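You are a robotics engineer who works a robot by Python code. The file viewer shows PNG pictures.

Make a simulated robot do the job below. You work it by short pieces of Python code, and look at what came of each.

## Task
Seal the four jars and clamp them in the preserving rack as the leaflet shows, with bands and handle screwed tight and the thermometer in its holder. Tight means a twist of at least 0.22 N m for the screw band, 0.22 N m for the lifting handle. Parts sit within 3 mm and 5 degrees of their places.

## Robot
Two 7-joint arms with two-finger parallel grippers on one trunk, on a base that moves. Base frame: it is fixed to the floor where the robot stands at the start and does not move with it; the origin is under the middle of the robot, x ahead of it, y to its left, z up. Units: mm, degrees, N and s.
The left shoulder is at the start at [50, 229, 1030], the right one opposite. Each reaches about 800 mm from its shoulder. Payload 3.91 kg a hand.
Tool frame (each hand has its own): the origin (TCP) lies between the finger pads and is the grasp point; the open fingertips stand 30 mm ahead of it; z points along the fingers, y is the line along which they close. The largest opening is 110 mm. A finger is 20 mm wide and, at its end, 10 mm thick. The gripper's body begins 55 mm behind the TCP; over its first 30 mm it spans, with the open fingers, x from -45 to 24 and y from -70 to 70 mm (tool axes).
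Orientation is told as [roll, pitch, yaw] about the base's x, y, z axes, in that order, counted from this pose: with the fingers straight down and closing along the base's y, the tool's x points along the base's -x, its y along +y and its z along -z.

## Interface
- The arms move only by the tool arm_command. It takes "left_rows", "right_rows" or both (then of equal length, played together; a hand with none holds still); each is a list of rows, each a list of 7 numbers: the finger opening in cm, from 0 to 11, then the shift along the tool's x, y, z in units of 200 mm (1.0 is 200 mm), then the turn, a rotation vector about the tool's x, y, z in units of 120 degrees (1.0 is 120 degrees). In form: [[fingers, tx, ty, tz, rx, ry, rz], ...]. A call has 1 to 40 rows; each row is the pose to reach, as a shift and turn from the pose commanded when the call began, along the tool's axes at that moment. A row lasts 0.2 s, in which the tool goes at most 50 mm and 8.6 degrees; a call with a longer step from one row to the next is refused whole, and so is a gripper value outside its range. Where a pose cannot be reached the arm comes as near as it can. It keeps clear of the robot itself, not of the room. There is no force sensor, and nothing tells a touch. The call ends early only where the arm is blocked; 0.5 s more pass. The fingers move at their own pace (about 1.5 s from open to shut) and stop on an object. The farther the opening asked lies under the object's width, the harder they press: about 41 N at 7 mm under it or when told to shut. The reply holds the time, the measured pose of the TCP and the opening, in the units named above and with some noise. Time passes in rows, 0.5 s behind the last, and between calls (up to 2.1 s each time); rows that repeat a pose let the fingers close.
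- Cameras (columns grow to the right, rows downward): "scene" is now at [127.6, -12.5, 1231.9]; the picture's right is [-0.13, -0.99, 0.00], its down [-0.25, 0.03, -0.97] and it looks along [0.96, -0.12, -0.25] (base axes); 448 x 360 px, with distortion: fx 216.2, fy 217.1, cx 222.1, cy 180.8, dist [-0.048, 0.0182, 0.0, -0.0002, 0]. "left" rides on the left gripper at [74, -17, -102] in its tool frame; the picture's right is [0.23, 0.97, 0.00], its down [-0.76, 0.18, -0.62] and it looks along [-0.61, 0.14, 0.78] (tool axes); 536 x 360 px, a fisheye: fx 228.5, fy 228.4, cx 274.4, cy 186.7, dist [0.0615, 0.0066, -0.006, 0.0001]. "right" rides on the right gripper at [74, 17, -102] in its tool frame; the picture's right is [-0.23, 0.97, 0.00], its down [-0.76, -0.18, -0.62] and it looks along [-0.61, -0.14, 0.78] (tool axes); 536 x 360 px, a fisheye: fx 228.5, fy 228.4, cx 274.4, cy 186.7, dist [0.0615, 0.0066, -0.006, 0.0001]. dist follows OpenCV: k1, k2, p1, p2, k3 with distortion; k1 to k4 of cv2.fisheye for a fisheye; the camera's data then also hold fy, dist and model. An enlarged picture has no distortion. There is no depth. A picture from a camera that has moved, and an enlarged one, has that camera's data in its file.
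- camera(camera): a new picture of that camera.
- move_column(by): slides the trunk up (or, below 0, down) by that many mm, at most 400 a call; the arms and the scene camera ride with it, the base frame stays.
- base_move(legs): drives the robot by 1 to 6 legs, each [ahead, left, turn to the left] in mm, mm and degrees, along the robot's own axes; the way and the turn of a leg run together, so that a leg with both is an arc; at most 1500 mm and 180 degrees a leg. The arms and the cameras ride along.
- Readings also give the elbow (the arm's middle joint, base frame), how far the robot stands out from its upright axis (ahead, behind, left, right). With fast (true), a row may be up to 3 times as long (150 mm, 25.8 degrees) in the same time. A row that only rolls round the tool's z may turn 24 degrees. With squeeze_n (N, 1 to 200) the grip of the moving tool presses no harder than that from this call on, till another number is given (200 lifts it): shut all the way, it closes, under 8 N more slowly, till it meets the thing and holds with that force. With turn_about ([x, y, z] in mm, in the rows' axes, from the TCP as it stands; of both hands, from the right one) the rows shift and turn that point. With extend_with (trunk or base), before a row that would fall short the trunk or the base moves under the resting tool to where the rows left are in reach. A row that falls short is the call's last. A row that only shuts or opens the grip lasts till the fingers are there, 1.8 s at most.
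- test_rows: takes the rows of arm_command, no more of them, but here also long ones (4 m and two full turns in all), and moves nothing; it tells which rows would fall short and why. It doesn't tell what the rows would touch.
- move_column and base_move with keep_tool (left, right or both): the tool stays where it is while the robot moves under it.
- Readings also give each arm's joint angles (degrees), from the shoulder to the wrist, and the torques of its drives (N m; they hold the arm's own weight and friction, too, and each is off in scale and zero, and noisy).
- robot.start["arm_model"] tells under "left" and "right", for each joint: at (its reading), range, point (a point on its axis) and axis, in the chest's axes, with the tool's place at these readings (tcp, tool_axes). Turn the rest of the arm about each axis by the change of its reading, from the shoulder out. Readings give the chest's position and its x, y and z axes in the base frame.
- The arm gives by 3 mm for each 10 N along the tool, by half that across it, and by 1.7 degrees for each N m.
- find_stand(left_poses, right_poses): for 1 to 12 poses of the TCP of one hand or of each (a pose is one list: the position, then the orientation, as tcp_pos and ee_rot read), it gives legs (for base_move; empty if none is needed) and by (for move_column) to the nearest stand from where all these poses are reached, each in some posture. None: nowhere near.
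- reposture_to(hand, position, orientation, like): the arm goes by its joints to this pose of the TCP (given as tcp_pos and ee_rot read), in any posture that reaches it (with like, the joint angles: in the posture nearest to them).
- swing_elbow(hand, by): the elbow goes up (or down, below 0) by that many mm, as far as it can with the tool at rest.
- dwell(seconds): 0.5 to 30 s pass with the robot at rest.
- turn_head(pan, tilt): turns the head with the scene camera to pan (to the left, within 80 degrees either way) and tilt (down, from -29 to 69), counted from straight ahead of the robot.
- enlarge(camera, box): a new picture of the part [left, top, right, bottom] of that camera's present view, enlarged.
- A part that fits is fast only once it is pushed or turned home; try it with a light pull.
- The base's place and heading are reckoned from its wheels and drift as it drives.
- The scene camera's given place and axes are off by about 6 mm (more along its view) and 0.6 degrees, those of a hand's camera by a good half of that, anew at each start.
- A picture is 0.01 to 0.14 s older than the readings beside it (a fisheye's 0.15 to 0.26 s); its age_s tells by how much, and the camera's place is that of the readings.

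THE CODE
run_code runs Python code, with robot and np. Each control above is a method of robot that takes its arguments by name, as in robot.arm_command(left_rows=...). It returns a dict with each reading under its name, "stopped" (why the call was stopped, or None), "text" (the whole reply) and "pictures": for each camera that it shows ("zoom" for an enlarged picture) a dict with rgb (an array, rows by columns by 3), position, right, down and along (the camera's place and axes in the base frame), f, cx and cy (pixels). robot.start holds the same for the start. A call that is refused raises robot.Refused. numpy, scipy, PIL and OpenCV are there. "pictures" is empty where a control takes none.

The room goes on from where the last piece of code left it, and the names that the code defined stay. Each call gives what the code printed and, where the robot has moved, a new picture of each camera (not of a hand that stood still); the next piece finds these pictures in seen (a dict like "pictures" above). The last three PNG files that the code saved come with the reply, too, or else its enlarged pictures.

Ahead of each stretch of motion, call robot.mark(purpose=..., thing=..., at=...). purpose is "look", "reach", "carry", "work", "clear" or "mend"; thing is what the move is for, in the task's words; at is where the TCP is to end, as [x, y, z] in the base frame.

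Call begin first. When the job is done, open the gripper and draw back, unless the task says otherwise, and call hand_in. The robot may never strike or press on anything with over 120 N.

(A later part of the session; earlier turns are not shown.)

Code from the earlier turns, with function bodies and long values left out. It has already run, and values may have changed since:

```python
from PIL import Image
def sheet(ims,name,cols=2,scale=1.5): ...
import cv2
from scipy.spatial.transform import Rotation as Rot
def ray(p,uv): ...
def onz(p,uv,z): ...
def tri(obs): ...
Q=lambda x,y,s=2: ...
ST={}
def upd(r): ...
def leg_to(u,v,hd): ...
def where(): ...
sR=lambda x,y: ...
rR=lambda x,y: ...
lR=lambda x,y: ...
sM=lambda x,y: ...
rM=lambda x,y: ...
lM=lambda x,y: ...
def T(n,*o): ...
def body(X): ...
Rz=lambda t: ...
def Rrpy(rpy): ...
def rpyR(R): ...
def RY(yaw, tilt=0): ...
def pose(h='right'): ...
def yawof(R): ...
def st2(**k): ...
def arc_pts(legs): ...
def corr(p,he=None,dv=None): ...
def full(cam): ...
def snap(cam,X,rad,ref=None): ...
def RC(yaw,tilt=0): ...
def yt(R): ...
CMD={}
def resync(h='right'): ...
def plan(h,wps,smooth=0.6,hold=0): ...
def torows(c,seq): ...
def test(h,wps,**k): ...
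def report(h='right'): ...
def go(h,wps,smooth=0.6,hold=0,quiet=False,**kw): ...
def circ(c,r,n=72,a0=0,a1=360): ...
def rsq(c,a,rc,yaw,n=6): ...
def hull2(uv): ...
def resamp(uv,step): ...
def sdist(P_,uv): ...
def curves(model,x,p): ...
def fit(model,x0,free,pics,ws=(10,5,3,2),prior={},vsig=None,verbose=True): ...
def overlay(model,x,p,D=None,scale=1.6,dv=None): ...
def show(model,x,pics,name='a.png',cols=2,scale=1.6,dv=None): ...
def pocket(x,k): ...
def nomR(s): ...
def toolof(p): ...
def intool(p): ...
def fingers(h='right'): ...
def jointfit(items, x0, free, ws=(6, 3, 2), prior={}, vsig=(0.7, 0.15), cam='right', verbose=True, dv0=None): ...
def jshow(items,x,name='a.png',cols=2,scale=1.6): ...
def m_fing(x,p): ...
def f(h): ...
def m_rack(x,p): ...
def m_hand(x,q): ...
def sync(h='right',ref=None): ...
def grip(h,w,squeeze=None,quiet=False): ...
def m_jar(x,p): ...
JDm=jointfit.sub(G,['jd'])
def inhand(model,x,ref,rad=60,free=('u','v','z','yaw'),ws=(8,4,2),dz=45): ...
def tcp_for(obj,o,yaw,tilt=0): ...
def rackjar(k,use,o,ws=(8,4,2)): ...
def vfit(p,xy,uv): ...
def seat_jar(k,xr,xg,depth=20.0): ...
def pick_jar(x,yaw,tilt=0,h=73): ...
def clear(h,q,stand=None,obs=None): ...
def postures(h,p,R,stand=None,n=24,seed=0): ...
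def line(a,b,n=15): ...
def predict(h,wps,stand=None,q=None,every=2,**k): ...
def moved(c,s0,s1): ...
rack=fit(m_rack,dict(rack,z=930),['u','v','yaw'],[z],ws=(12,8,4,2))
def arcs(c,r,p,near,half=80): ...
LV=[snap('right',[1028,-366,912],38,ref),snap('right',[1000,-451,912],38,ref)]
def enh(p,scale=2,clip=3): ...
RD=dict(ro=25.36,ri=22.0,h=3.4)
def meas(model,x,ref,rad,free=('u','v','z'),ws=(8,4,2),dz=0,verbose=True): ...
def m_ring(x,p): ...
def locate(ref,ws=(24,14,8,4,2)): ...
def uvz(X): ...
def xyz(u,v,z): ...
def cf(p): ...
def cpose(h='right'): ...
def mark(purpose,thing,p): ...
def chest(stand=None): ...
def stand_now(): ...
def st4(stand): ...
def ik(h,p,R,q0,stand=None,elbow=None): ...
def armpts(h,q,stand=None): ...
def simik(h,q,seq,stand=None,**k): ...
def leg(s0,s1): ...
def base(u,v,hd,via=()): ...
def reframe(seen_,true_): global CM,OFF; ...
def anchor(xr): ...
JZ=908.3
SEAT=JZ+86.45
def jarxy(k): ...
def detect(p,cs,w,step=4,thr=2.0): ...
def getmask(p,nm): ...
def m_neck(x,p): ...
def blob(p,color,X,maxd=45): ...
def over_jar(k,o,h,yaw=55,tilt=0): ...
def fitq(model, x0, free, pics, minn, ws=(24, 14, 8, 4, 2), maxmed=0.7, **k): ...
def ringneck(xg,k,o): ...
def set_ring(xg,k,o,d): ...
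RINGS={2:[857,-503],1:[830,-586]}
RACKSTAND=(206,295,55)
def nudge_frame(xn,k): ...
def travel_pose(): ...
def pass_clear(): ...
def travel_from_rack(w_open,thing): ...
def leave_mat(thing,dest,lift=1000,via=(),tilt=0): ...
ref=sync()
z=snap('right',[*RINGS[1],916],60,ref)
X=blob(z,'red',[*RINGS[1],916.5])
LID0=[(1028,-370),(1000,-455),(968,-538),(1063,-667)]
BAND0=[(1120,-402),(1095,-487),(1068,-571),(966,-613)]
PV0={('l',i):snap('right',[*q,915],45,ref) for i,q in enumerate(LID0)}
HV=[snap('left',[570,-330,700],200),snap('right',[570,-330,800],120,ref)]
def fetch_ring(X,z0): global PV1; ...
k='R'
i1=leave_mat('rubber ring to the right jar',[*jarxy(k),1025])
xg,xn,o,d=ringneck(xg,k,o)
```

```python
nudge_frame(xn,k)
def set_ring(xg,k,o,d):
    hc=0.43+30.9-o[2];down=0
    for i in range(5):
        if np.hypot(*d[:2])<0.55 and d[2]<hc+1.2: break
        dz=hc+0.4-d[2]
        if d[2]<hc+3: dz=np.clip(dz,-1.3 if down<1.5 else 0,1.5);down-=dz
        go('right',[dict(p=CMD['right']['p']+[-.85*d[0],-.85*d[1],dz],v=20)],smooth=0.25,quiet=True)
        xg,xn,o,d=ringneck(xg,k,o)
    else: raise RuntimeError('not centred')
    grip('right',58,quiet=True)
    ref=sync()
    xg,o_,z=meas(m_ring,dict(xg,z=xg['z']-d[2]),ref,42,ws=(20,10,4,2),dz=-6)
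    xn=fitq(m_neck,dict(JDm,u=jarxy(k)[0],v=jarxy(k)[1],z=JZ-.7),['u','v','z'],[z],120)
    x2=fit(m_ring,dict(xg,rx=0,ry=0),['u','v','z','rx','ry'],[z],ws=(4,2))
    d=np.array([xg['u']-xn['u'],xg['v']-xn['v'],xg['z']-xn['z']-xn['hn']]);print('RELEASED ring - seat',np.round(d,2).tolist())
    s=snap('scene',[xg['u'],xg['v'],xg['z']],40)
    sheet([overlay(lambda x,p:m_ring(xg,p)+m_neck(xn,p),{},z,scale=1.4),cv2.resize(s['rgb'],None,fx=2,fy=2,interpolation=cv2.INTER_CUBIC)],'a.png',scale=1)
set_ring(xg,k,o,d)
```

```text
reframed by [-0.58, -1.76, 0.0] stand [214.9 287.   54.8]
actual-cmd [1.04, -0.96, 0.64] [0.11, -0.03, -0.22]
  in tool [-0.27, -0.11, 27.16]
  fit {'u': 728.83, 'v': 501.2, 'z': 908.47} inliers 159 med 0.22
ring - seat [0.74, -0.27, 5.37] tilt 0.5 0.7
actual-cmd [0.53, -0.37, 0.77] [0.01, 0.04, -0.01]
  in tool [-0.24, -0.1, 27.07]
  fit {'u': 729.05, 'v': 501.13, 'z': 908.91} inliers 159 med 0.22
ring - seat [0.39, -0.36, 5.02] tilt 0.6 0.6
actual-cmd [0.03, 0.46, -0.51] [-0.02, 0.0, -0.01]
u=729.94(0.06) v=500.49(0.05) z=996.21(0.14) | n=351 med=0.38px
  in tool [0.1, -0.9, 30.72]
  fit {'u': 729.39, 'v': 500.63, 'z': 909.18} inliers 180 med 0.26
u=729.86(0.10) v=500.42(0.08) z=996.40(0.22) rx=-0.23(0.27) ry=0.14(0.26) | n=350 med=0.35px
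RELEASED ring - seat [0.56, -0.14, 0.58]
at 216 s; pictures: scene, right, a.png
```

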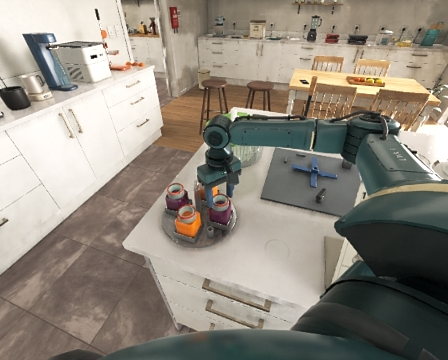

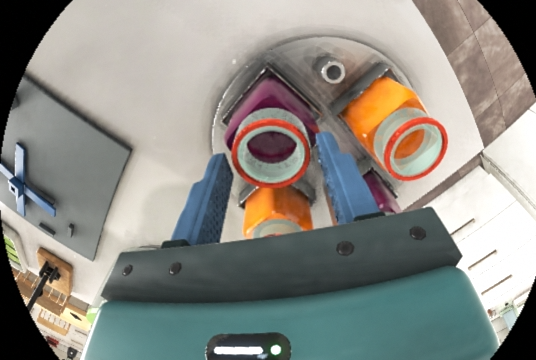

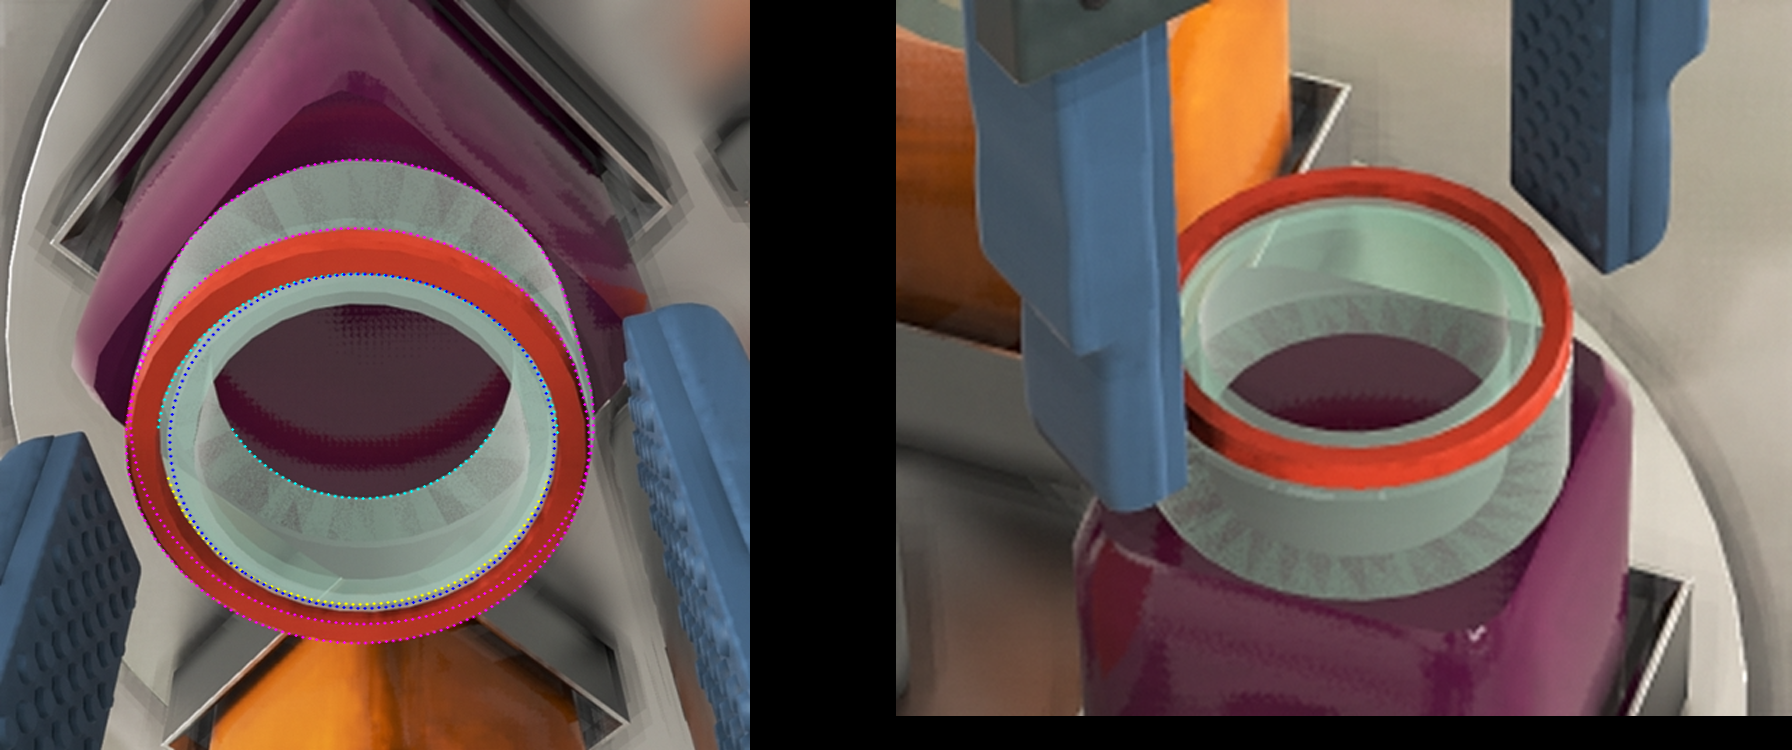

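```python
GRN=[0.35,-0.6,0.15]
def m_lid(x,p):
    c=lambda z:[x['u'],x['v'],x['z']+z]
    disc=np.vstack([circ(c(0),x['R']),circ(c(x['t']),x['R'])]);kb=x.get('kb',1.0)
    knob=np.vstack([circ(c(x['t']),x['rk']),circ(c(x['hk']-kb),x['rk']),circ(c(x['hk']),x['rk']-kb)])
    if 'rx' in x:
        R=Rot.from_rotvec(np.radians([x['rx'],x['ry'],0])).as_matrix();disc=(disc-c(0))@R.T+c(0);knob=(knob-c(0))@R.T+c(0)
    mk=p.get('masks',('blue',))
    return [dict(X=disc,hull=True,not_in=[1],thr=4,mask=mk),dict(X=knob,hull=True,thr=3,col=(255,255,0),mask=mk,kind='edge' if p.get('knob',True) else 'none')]
def m_band(x,p):
    c=lambda z:[x['u'],x['v'],x['z']+z];mk=p.get('masks',('blue',))
    fs=[np.vstack([circ(c(0),x['R']-x['bb']),circ(c(x['bb']),x['R']),circ(c(x['H']),x['R'])]),circ(c(x['H']),x['Rt']),circ(c(x['H']),x['rh'])]
    if 'rx' in x:
        R=Rot.from_rotvec(np.radians([x['rx'],x['ry'],0])).as_matrix();fs=[(f-c(0))@R.T+c(0) for f in fs]
    return [dict(X=fs[0],hull=True,thr=4,mask=mk,kind='edge' if p.get('side',True) else 'none'),dict(X=fs[1],thr=6,col=(0,255,255),mask=mk),dict(X=fs[2],thr=6,col=(255,255,255),mask=mk)]
X=tri([(corr(PV0['b',3]),Q(297,1092-696,1.3)),(corr(PV1['b',3]),Q(1041-696,1072-696,1.3))]);print(X)
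band=dict(u=X[0][0],v=X[0][1],z=X[0][2]-23,R=30,Rt=30,H=23,rh=19.5,bb=0.5)
BP=[PV0['b',3],PV1['b',3]]
band=fit(m_band,band,['u','v','z','R','Rt','H','rh'],BP,ws=(12,8,4,2),vsig=(.7,.1));dvb=fit.dv
X=onz(corr(LV[0]),Q(405,347,1.3),913);print(X)
lid=dict(u=X[0],v=X[1],z=911,R=25.4,t=4,rk=10.5,hk=18)
lid=fit(m_lid,lid,['u','v','R','t','rk','hk'],[LV[0]],ws=(16,8,4,2))
X=onz(corr(PV0['l',2]),Q(342,372,1.3),913);l2=fit(m_lid,dict(lid,u=X[0],v=X[1]),['u','v','R','t','rk','hk'],[PV0['l',2]],ws=(12,8,4,2))
sheet([overlay(m_band,band,BP[0],dv=dvb[0],scale=1.4),overlay(m_band,band,BP[1],dv=dvb[1],scale=1.4),enh(overlay(m_lid,lid,LV[0],scale=1.4),1),enh(overlay(m_lid,l2,PV0['l',2],scale=1.4),1)],'a.png',scale=1)
sheet(HV,'b.png',scale=1.4)
```

```text
(array([ 965.5, -616.7,  931.7]), [1.8, 1.8])
u=968.43(1.04) v=-614.67(0.68) z=905.54(0.92) R=28.95(0.11) Rt=28.93(0.10) H=24.27(0.14) rh=19.35(0.08) | n=878 med=0.09px
[1017.6 -366.9  913. ]
u=1017.55(0.10) v=-365.47(0.04) R=25.35(0.07) t=4.94(0.19) rk=10.95(0.06) hk=17.79(0.18) | n=348 med=0.30px
u=969.76(0.16) v=-538.61(0.08) R=25.41(0.09) t=5.02(0.19) rk=11.10(0.08) hk=18.38(0.19) | n=219 med=0.16px
at 216 s; pictures: a.png, b.png
```

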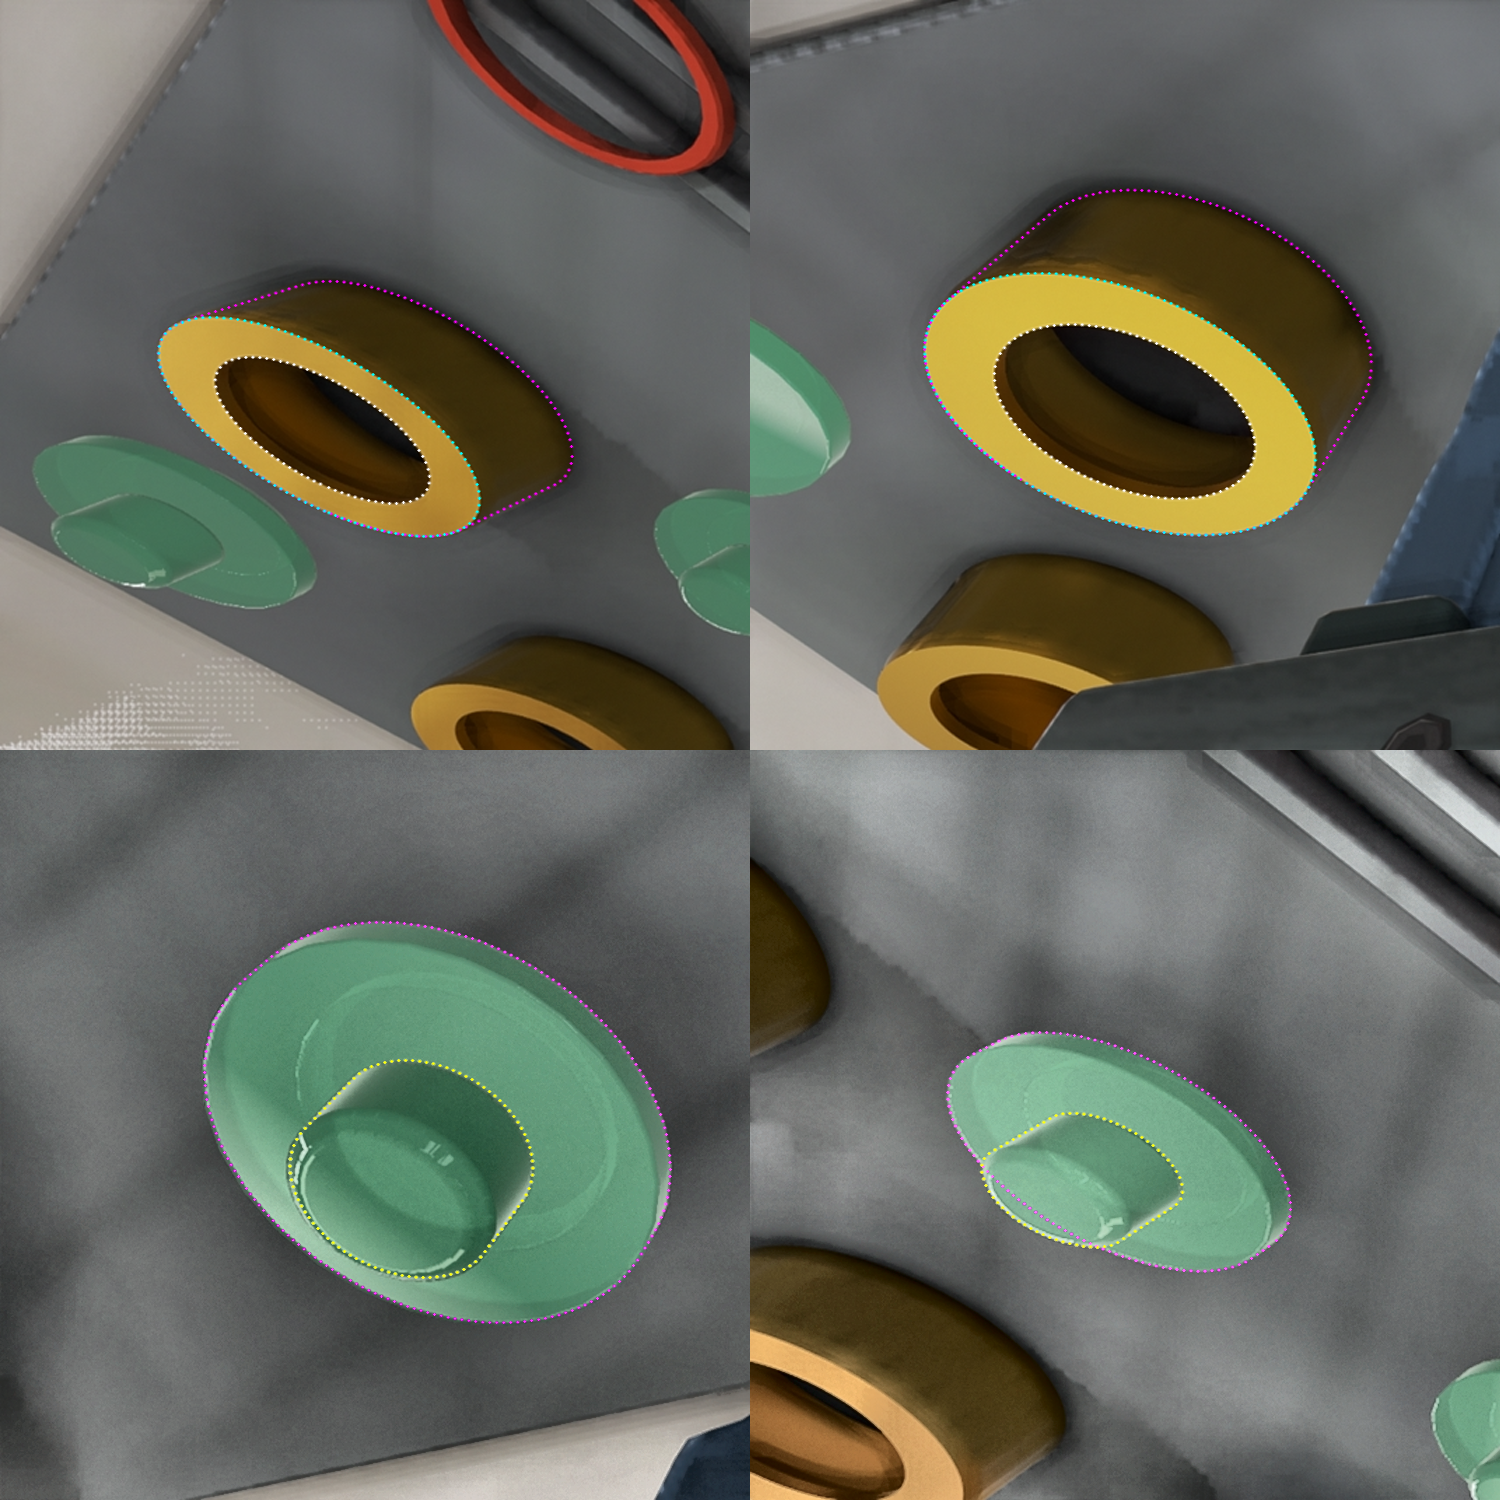

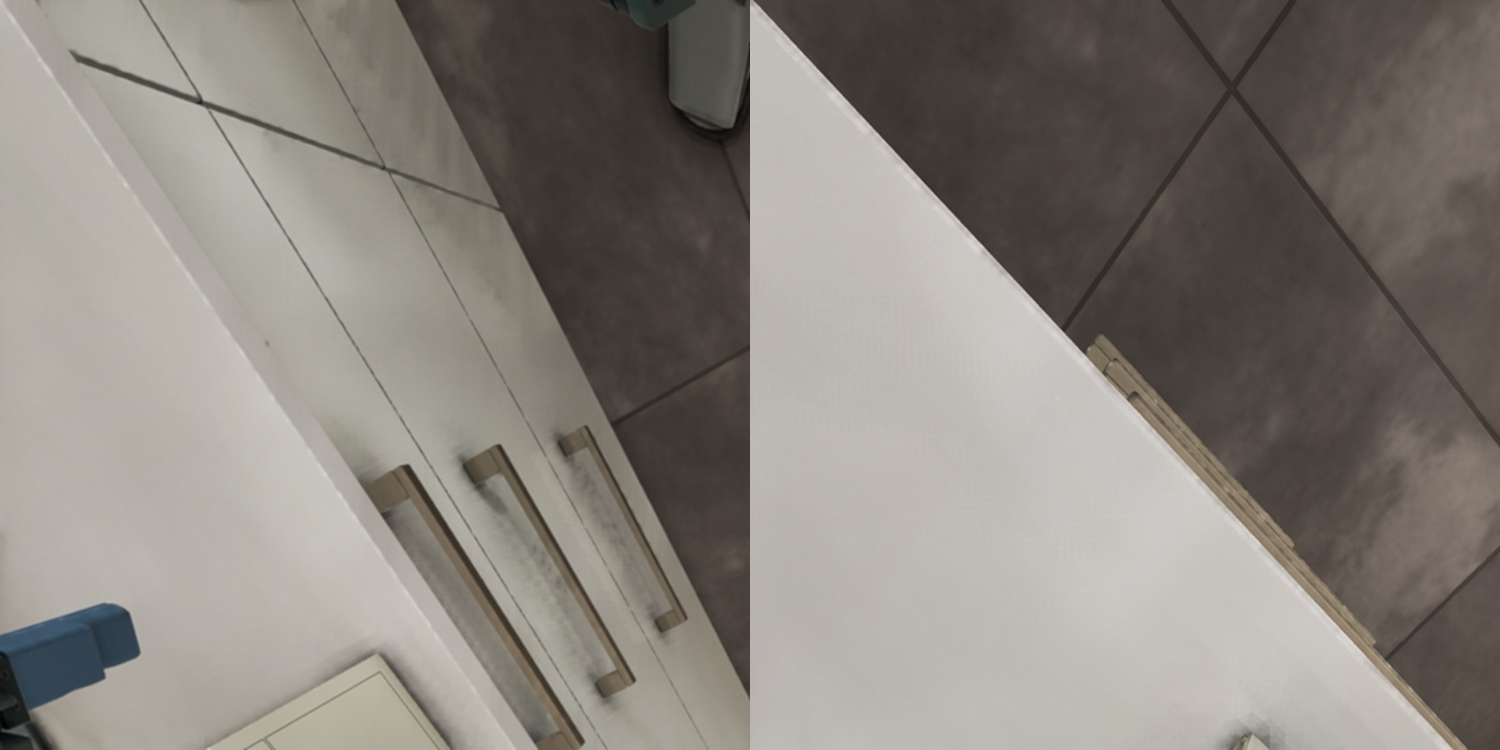

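```python
hl,hr=HV[0],corr(HV[1])
X,e=tri([(hl,Q(408,468,1.4)),(hr,Q(1136-750,392,1.4))]);print('handle end',X,e)
def onu(p,uv,u):
    d=ray(p,uv);return p['position']+d*(u-p['position'][0])/d[0]
print('edge',onz(hr,[Q(0,5,1.4),Q(700,745,1.4)],903))
print('handle foot',onz(hl,Q(466,465,1.4),onu(hl,Q(500,447,1.4),X[0])[2]),'seam',onu(hl,Q(200,102,1.4),X[0]+35),onu(hl,Q(503,210,1.4),X[0]+35))
LD=dict(R=25.38,t=5.0,rk=11.0,hk=18.1);BD=dict(R=28.95,Rt=28.93,H=24.27,rh=19.35,bb=.5)
LIDS=[];BANDS=[]
for i in range(4):
    p=PV0['l',i];X=blob(p,'green',[*LID0[i],915],30);x=fit(m_lid,dict(LD,u=X[0],v=X[1],z=911),['u','v'],[p],ws=(24,12,6,3),verbose=False);LIDS.append([x['u'],x['v']])
    p=PV0['b',i];x=fit(m_band,dict(BD,u=BAND0[i][0],v=BAND0[i][1],z=906),['u','v'],[p],ws=(30,20,12,6,3));BANDS.append([x['u'],x['v']])
print(np.array(LIDS),np.array(BANDS))
```

```text
handle end [ 561.2 -325.4  812.6] [3.1, 3.1]
edge [[ 566.1 -447.2  903. ]
 [ 562.  -185.3  903. ]]
handle foot [ 594.7 -329.7  637.2] seam [ 596.2 -539.6  704.7] [ 596.2 -541.9  161.7]
blob (np.float64(4.349079834800268), array([1031.9, -368.2,  915. ]), 17.34343719482422)
u=1126.23(0.07) v=-402.85(0.07) | n=416 med=0.47px
blob (np.float64(5.347927070713081), array([ 994.7, -454.2,  915. ]), 28.80380630493164)
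u=1099.17(0.07) v=-487.15(0.07) | n=423 med=0.48px
blob (np.float64(2.160618656671629), array([ 970. , -538.9,  915. ]), 31.1971435546875)
u=1072.02(0.07) v=-571.58(0.07) | n=422 med=0.39px
blob (np.float64(8.686323786945154), array([1056.7, -661. ,  915. ]), 31.205522537231445)
u=971.79(0.08) v=-618.36(0.08) | n=402 med=0.53px
[[1024.2 -368.8]
 [ 997.  -453.7]
 [ 969.8 -538.6]
 [1057.9 -662.2]] [[1126.2 -402.8]
 [1099.2 -487.2]
 [1072.  -571.6]
 [ 971.8 -618.4]]
at 216 s; pictures: none, as the robot has not moved
```

```python
travel_from_rack(38,'rubber ring on the right jar')
upd(robot.swing_elbow(hand='right',by=55));report()
mark('reach','first lid',[*LIDS[2],948])
base(210,-470,57)
ref=sync()
def find_lid(i,ref):
    p=snap('right',[*LIDS[i],915],55,ref);X=blob(p,'green',[*LIDS[i],915],42)
    x=fitq(m_lid,dict(LD,u=X[0],v=X[1],z=911),['u','v'],[p],100,ws=(24,14,8,4,2));show(m_lid,x,[p],cols=1,scale=1.2)
    c,Ax=chest();sh=c+Ax@[50,-229,0];print('reach',round(np.hypot(x['u']-sh[0],x['v']-sh[1])),'drift',np.round([x['u']-LIDS[i][0],x['v']-LIDS[i][1]],1).tolist());return x
x=find_lid(2,ref)
```

```text
rows 9 min clearance [ 30 248] at row [0 2] max err 0.0 end q [ 88.4  50.5 -81.5 113.8  92.1 -97.1  63.3] end clear [ 69 282]
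clearance on the walk [59 57]
t=219.3 right tcp [ 615.1  508.1 1131.2] err [-0.7 -2.3  1.2] rot err [0.16, -0.11, 0.25] w 38.1 elbow [ 733.4  230.5 1338.3] chest z 1282.7
  q [ 105.7   50.7 -101.8  114.5   99.1  -86.3   62.2] tau [9.73, -1.35, 5.92, -2.16, 0.08, -0.02, 0.16] 
stand [ 225.1 -459.9   57.6] 
actual-cmd [-0.74, -3.46, 0.42] [0.13, -0.0, 0.19]
blob (np.float64(5.733498378547516), array([ 964. , -539.1,  915. ]), 31.51848030090332)
  fit {'u': 964.89, 'v': -537.99} inliers 52 med 0.27
Traceback (most recent call last):
  File "code88", line 11, in <module>
    x=find_lid(2,ref)
  File "code88", line 9, in find_lid
    x=fitq(m_lid,dict(LD,u=X[0],v=X[1],z=911),['u','v'],[p],100,ws=(24,14,8,4,2));show(m_lid,x,[p],cols=1,scale=1.2)
  File "code76", line 14, in fitq
    if n<minn or md>maxmed: fitq.bad=(x,pics);raise RuntimeError('poor fit')
                                              ^^^^^^^^^^^^^^^^^^^^^^^^^^^^^^
RuntimeError: poor fit
at 224 s; pictures: scene, right, left, 533_zoom.png
```

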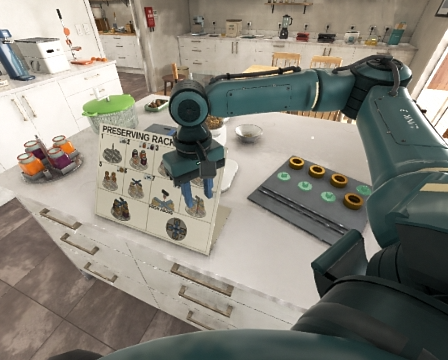

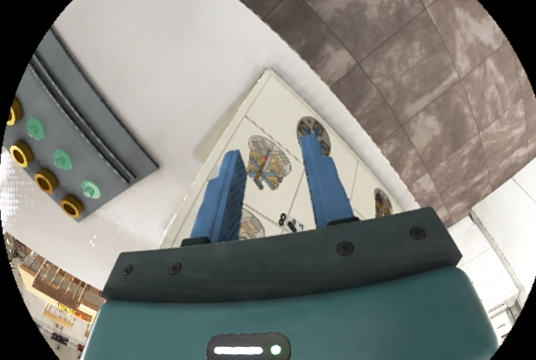

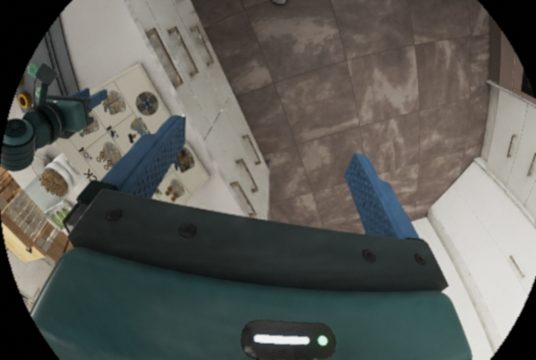

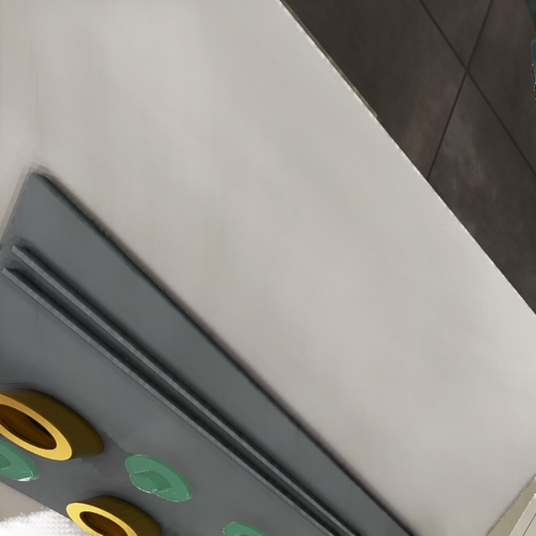

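```python
def find_lid(i,ref):
    p=snap('right',[*LIDS[i],915],48,ref);X=blob(p,'green',[*LIDS[i],915],42)
    x=fitq(m_lid,dict(LD,u=X[0],v=X[1],z=911),['u','v'],[p],30,ws=(16,10,6,4,2));show(m_lid,x,[p],'c.png',cols=1,scale=1)
    c,Ax=chest();sh=c+Ax@[50,-229,0];print('reach',round(np.hypot(x['u']-sh[0],x['v']-sh[1])),'drift',np.round([x['u']-LIDS[i][0],x['v']-LIDS[i][1]],1).tolist());return x
x=find_lid(1,ref)
def over_mat(x,zt,yaw,wopen,tilt=0):
    c=CMD['right']['p']
    w=[dict(p=[c[0]+45,min(-375,c[1]-80),1125]),dict(p=[x['u']-60,min(x['v'],-400),1050],yaw=yaw,tilt=tilt,w=wopen),dict(p=[x['u'],x['v'],zt+30],v=150),dict(p=[x['u'],x['v'],zt],v=90)]
    predict('right',w);n,txt=test('right',w+[dict(p=[x['u'],x['v'],940])]);print(txt);assert 'every row' in txt
    go('right',w)
mark('reach','first lid',[x['u'],x['v'],948])
over_mat(x,975,55,38)
ref=sync();z=snap('right',[x['u'],x['v'],918],40,ref)
x=fitq(m_lid,x,['u','v','z'],[z],150,ws=(30,16,8,4,2));p,R=toolof(ref);print(R.T@(np.array([x['u'],x['v'],x['z']])-p))
LV1=z;Image.fromarray(enh(overlay(m_lid,x,z,scale=2),1)).save('a.png')
```

```text
blob (np.float64(5.511420294169636), array([ 991.5, -454.1,  915. ]), 31.37795066833496)
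  fit {'u': 991.31, 'v': -453.58} inliers 160 med 0.5
reach 553 drift [-5.7, 0.1]
rows 19 min clearance [ 64 188] at row [ 2 10] max err 0.0 end q [  87.4   71.9 -114.5   52.2  106.7  -68.4  -20. ] end clear [259 203]
every row is in reach
t=228.7 right tcp [ 992.1 -453.   977.7] err [0.8 0.5 2.7] rot err [-0.03, -0.22, 0.05] w 38.1 elbow [ 749.2 -602.6 1266.8] chest z 1285.7
  q [  84.3   72.2 -109.2   52.2  104.1  -69.6  -19.7] tau [8.42, 2.37, 4.1, -2.2, 0.08, -0.08, 0.16] 
actual-cmd [1.57, 1.05, 3.96] [-0.04, -0.19, 0.06]
  fit {'u': 991.66, 'v': -449.18, 'z': 913.6} inliers 320 med 0.34
[-2.   3.1 65.3]
at 229 s; pictures: scene, right, c.png, a.png
```

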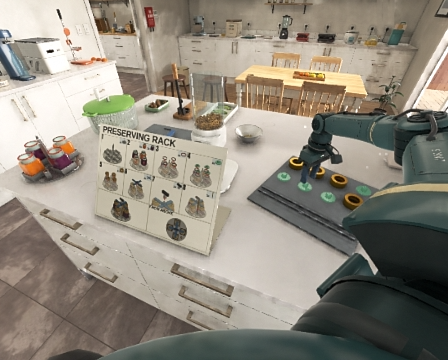

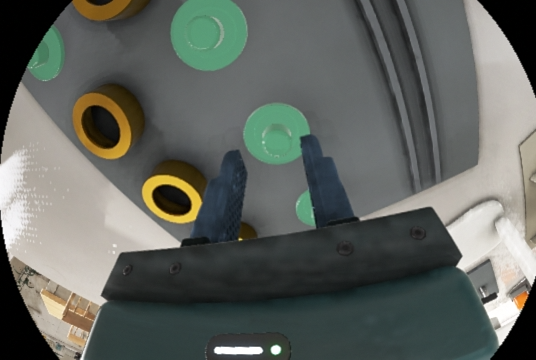

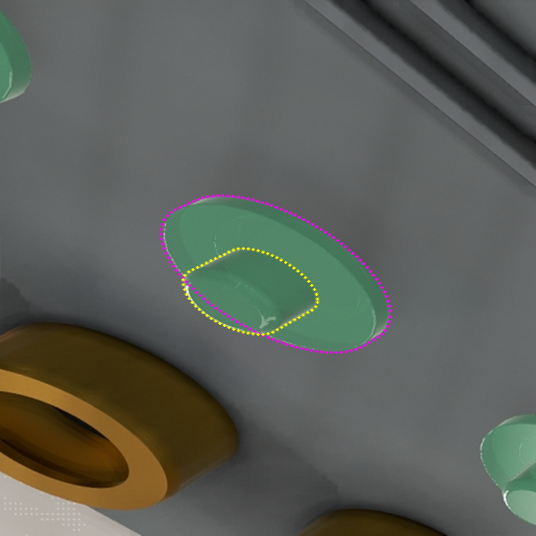

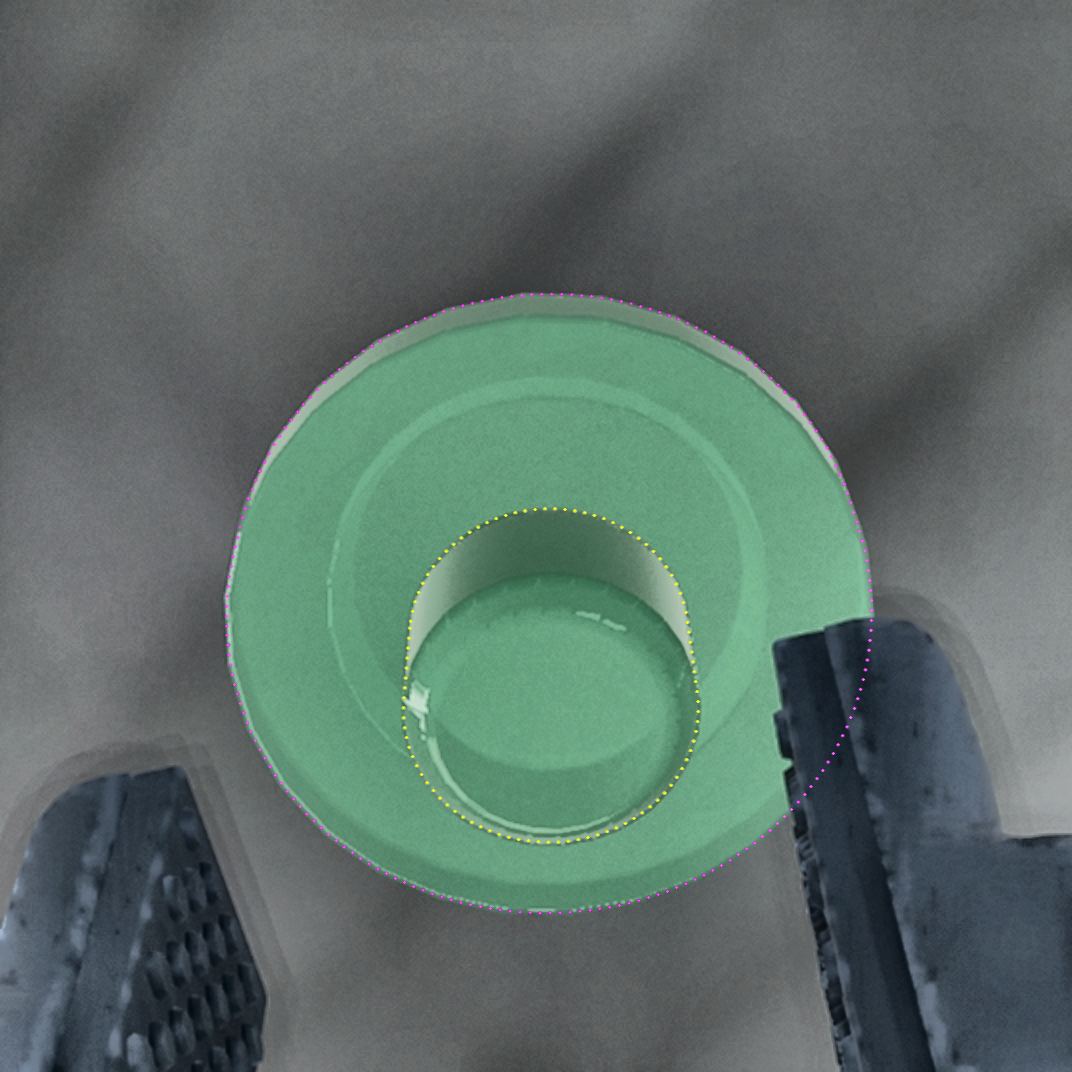

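```python
def lid_in_hand(o,ref,ws=(16,10,6,4,2)):
    p,R=toolof(ref);c=p+R@o;z=snap('right',c-[0,0,2],40,ref)
    x=fitq(m_lid,dict(LD,u=c[0],v=c[1],z=c[2]),['u','v','z'],[z],130,ws=ws);o=R.T@(np.array([x['u'],x['v'],x['z']])-p)
    x2=fit(m_lid,dict(x,rx=0,ry=0),['u','v','z','rx','ry'],[z],ws=(3,2),verbose=False)
    print('  lid in tool',np.round(o,2).tolist(),'tilt',round(x2['rx'],1),round(x2['ry'],1));return x,o,z
def grab_lid(x,ref):
    p,R=toolof(ref);o=R.T@(np.array([x['u'],x['v'],x['z']])-p);e=o-[0,0,38.6]
    go('right',[dict(p=CMD['right']['p']+CMD['right']['R']@e,v=45)],smooth=0.3,quiet=True)
    grip('right',16.5);ref=sync();assert 19<ST['right_width']<23
    x,o,z=lid_in_hand(np.array([0,0,38.6]),ref);show(m_lid,x,[z],cols=1);return x,o
xg,o=grab_lid(x,ref)
```

```text
t=231.1 right tcp [ 990.3 -450.6  951. ] err [-1.2 -1.4 -1.2] rot err [-0.04, -0.09, -0.02] w 20.4 elbow [ 755.  -585.9 1261.4] chest z 1285.7
  q [  82.    69.5 -113.1   49.4  108.7  -65.3  -21. ] tau [8.25, 1.6, 3.54, -2.79, 0.14, 0.06, 0.18] 
actual-cmd [-0.01, -0.49, -0.96] [-0.24, -0.05, 0.05]
  fit {'u': 991.71, 'v': -450.01, 'z': 912.1} inliers 254 med 0.34
  lid in tool [0.13, -0.25, 39.14] tilt -0.4 0.2
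at 231 s; pictures: scene, right, a.png
```

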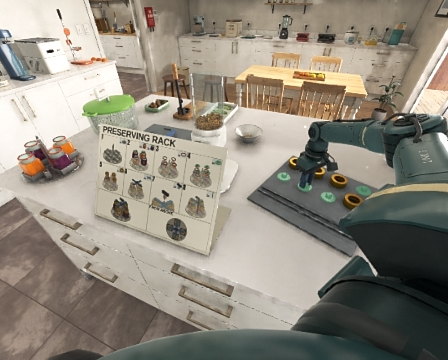

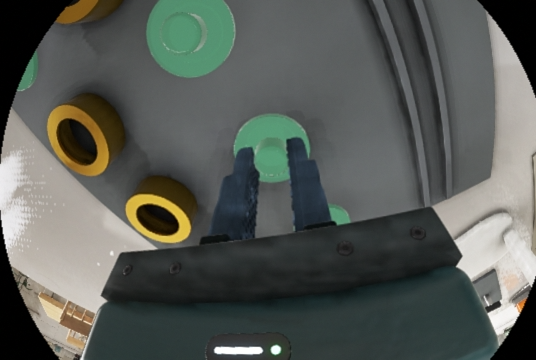

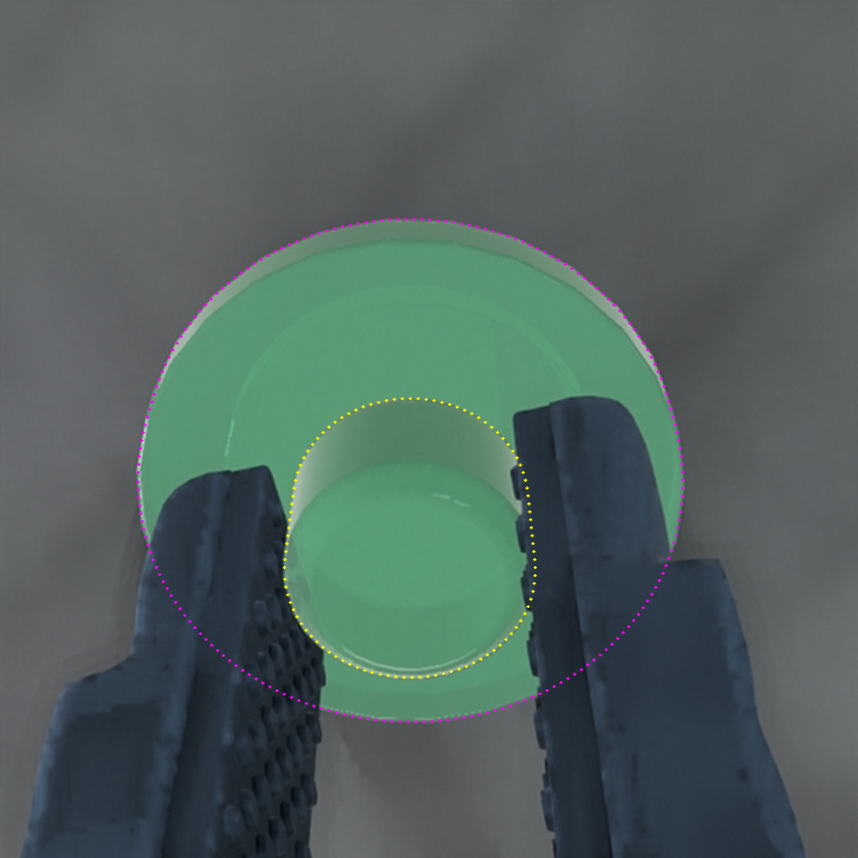

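```python
RACKSTAND=(206,320,55)
k='F'
i1=leave_mat('lid to the far jar',[*jarxy(k),1038]);Image.fromarray(i1).save('b.png')
def over_jar(k,o,h,yaw=55,tilt=0):
    tp=tcp_for([*jarxy(k),SEAT+h],o,yaw,tilt);c=CMD['right']['p']
    w=[dict(p=[tp[0],tp[1],1128] if k in 'FL' else [tp[0],tp[1],1105],yaw=yaw,tilt=tilt),dict(p=tp+[0,0,12],v=130),dict(p=tp,v=70)]
    predict('right',w);go('right',w)
over_jar(k,o,30)
ref=sync();xg,o,z=lid_in_hand(o,ref)
z=snap('right',[*jarxy(k),SEAT+5],50,ref);z['masks']=('red','blue','green');z['bore']=False
xn=dict(JDm,u=jarxy(k)[0],v=jarxy(k)[1],z=JZ)
show(lambda x,p:m_lid(xg,p)+m_neck(xn,p),{},[z],cols=1,scale=2)
```

```text
rows 20 min clearance [ 67 195] at row [16  5] max err 0.0 end q [ 104.3   50.3 -100.8  113.8   98.5  -86.6   62.4] end clear [ 74 201]
clearance on the walk [58 62]
stand [206.  313.9  55.4] 
actual-cmd [1.3, -1.3, 2.74] [0.17, 0.21, 0.02]
u=720.46(0.16) v=579.31(0.12) yaw=1.31(0.10) | n=247 med=0.39px
reframed by [7.74, -4.31, -0.76] stand [210.3 316.4  54.6]
rows 11 min clearance [105 299] at row [10  2] max err 0.0 end q [  95.    46.4 -104.    72.4   96.5  -81.2   24.7] end clear [105 329]
t=242.6 right tcp [ 801.6  576.  1064.5] err [-0.7 -0.3  0.6] rot err [-0.06, -0.08, -0.01] w 20.4 elbow [ 730.   287.5 1292.8] chest z 1281.3
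  q [  94.1   46.7 -102.2   72.9   95.5  -82.    25.2] tau [13.46, -0.07, 5.41, -1.38, 0.07, 0.07, 0.18] 
actual-cmd [-0.53, 0.07, -0.21] [0.02, 0.04, 0.03]
  fit {'u': 801.83, 'v': 576.09, 'z': 1024.69} inliers 225 med 0.35
  lid in tool [0.15, -0.22, 38.98] tilt 0.1 0.1
at 243 s; pictures: scene, right, left, b.png, a.png
```

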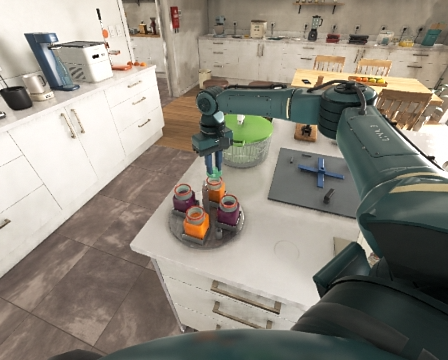

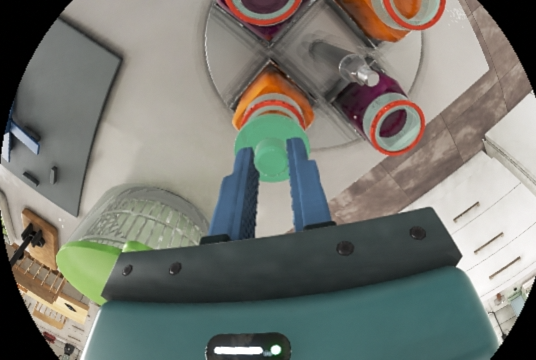

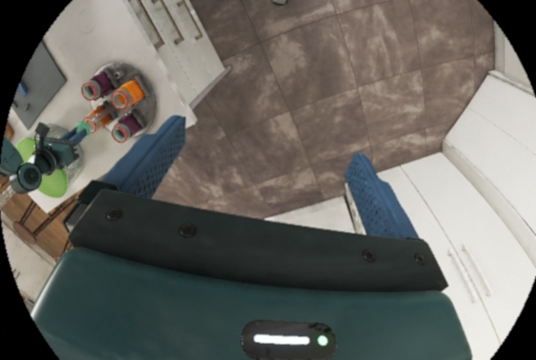

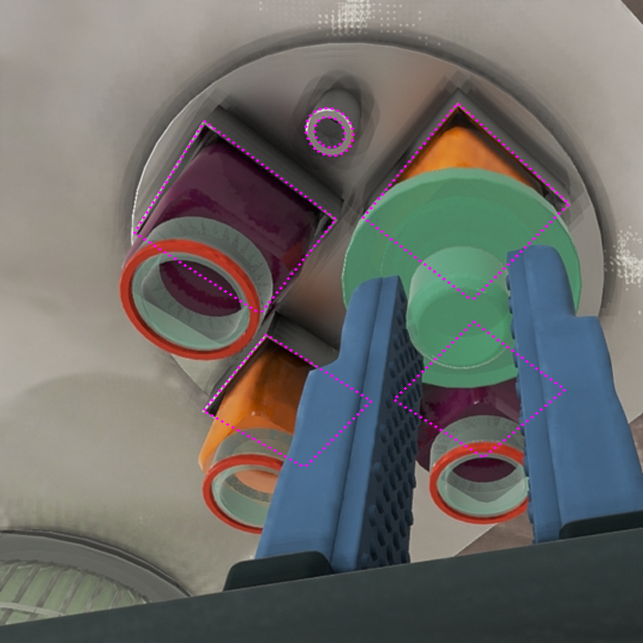

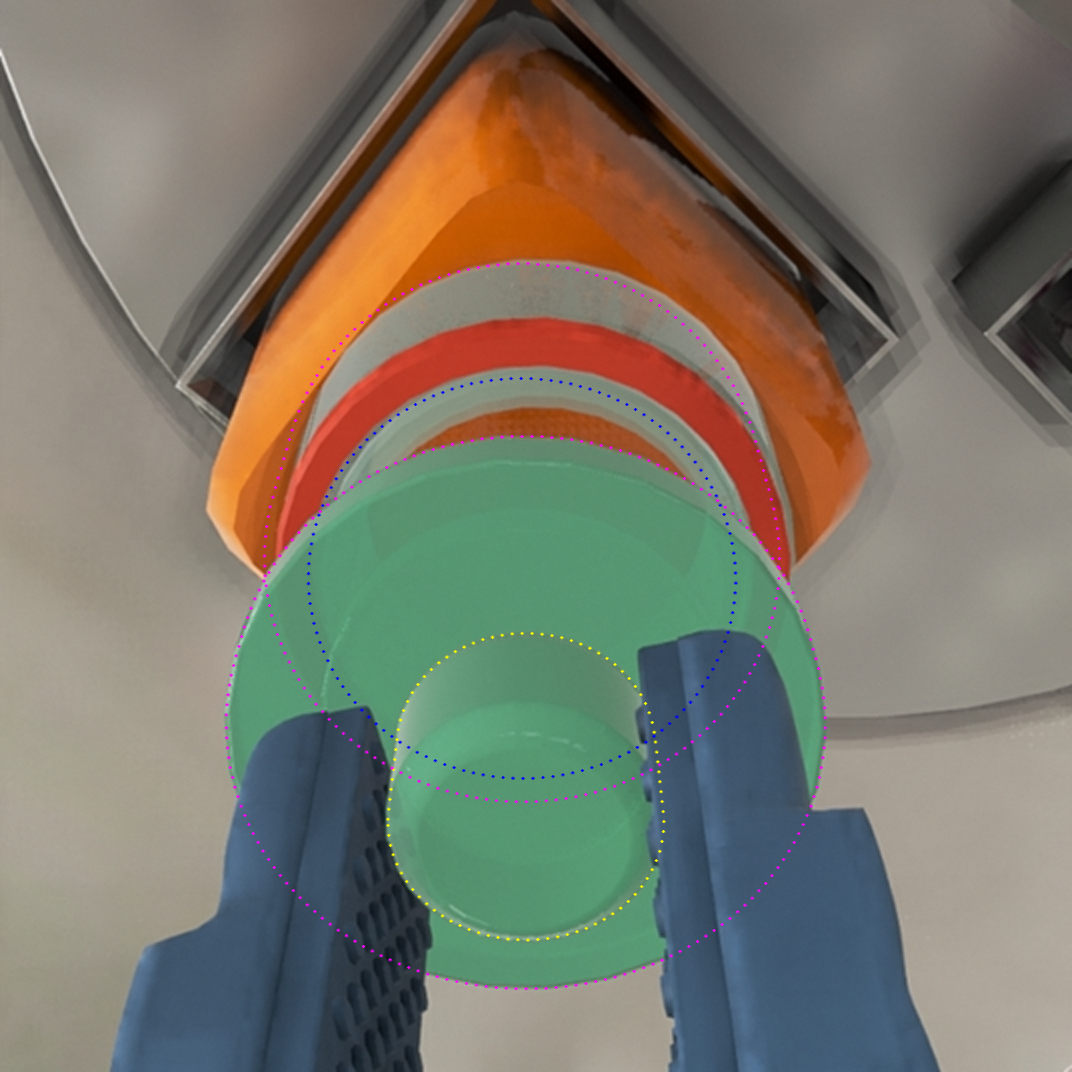

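```python
def m_top(x,p):
    c=lambda z:[x['u'],x['v'],x['z']+z];mk=('red','blue')
    body=np.vstack([rsq(c(32),x['a'],x['rc'],x['yaw']),rsq(c(x['hb']-x['ht']),x['a'],x['rc'],x['yaw']),rsq(c(x['hb']),x['a']-x['bt'],x['rc']-x['bt']*.5,x['yaw'])])
    neck=np.vstack([circ(c(x['hb']),x['rn']),circ(c(x['hn']),x['rn'])])
    fs=[dict(X=body,hull=True,not_in=[1,2],thr=8,mask=('blue',)),dict(X=neck,hull=True,thr=5,mask=mk,not_in=[2]),dict(X=p['occ'],hull=True,kind='none',col=(0,255,255))]
    return fs
def occ(x,R,z0,z1): return np.vstack([circ([x['u'],x['v'],x['z']+z0],R+.6),circ([x['u'],x['v'],x['z']+z1],R+.6)])
def jar_under(k,ref,oc,minn=60):
    C=jarxy(k)
    zr=snap('right',[(rack['u']+C[0])/2,(rack['v']+C[1])/2,930],105,ref);zr['use']='RNLF'
    xr=fitq(m_rack,rack,['u','v','z','yaw'],[zr],90,ws=(16,10,6,3,2),maxmed=.9)
    z=snap('right',[*C,SEAT-8],52,ref);z['occ']=oc
    x0=dict(JDm,u=C[0]+xr['u']-rack['u'],v=C[1]+xr['v']-rack['v'],z=xr['z']-21.7,yaw=xr['yaw'])
    xa=fitq(m_top,x0,['u','v','yaw'],[z],minn,ws=(14,10,6,3,2))
    xb=fit(m_top,xa,['u','v','z','yaw'],[z],ws=(3,2),prior={'z':(x0['z'],0.25)})
    print('  jar - pocket',np.round(np.array([xb['u'],xb['v']])-pocket(xr,k),2).tolist())
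    return xb,xr,z,zr
xn,xr,z,zr=jar_under(k,ref,occ(xg,LD['R'],0,5))
d=np.array([xg['u']-xn['u'],xg['v']-xn['v'],xg['z']-xn['z']-xn['hn']]);print('lid - seat',np.round(d,2).tolist())
sheet([overlay(m_top,xn,z),overlay(m_rack,xr,zr)],'a.png',scale=1)
```

```text
fit {'u': 727.24, 'v': 575.67, 'z': 930.31, 'yaw': 0.65} inliers 274 med 0.35
  fit {'u': 801.04, 'v': 576.84, 'yaw': 1.09} inliers 161 med 0.27
u=801.05(0.06) v=576.85(0.07) z=908.52(0.22) yaw=1.12(0.28) | n=185 med=0.27px
  jar - pocket [-0.1, 0.33]
lid - seat [0.78, -0.76, 29.72]
at 243 s; pictures: a.png
```

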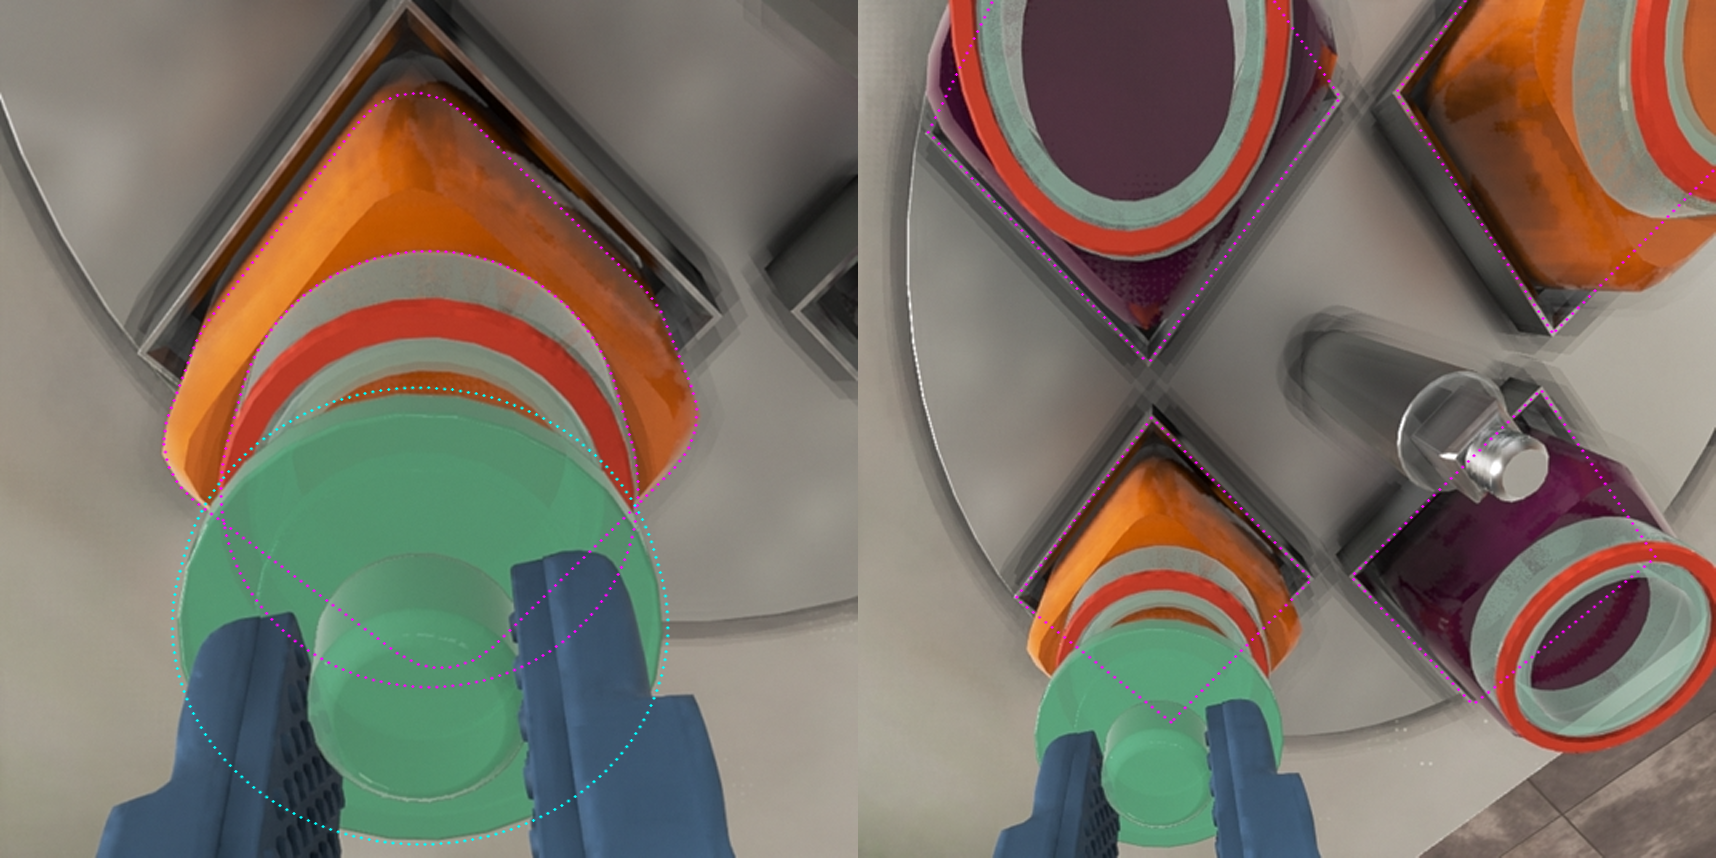

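```python
def lidjar(k,o):
    ref=sync();xg,o,z=lid_in_hand(o,ref);xn,xr,z,zr=jar_under(k,ref,occ(xg,LD['R'],0,5))
    d=np.array([xg['u']-xn['u'],xg['v']-xn['v'],xg['z']-xn['z']-xn['hn']]);print('lid - seat',np.round(d,2).tolist())
    s=snap('scene',[xg['u'],xg['v'],xg['z']],40)
    sheet([overlay(m_top,xn,z,scale=1.4),cv2.resize(s['rgb'],None,fx=2,fy=2,interpolation=cv2.INTER_CUBIC)],'a.png',scale=1);return xg,xn,o,d
c=CMD['right']['p']
go('right',[dict(p=c-d+[0,0,14],v=40),dict(p=c-d+[0,0,2.4],v=18)],smooth=0.3)
xg,xn,o,d=lidjar(k,o)
```

```text
t=244.4 right tcp [ 799.7  578.  1036.1] err [-1.3  0.9 -0.3] rot err [-0.05, -0.08, -0.04] w 20.4 elbow [ 727.3  288.9 1284.6] chest z 1282.9
  q [  92.    45.8 -104.1   72.    95.4  -78.4   25.1] tau [13.1, -0.08, 5.32, -1.36, -0.01, 0.18, 0.15] 
actual-cmd [0.26, 1.51, 0.2] [0.08, 0.02, -0.07]
  fit {'u': 801.33, 'v': 578.39, 'z': 997.6} inliers 267 med 0.34
  lid in tool [0.15, -0.24, 38.95] tilt 0.3 0.4
  fit {'u': 728.07, 'v': 577.27, 'z': 930.28, 'yaw': 0.59} inliers 240 med 0.33
  fit {'u': 801.14, 'v': 577.9, 'yaw': 0.65} inliers 148 med 0.35
u=801.16(0.07) v=577.92(0.07) z=908.49(0.22) yaw=0.66(0.37) | n=177 med=0.34px
  jar - pocket [-0.82, -0.11]
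lid - seat [0.18, 0.47, 2.66]
at 244 s; pictures: scene, right, a.png
```

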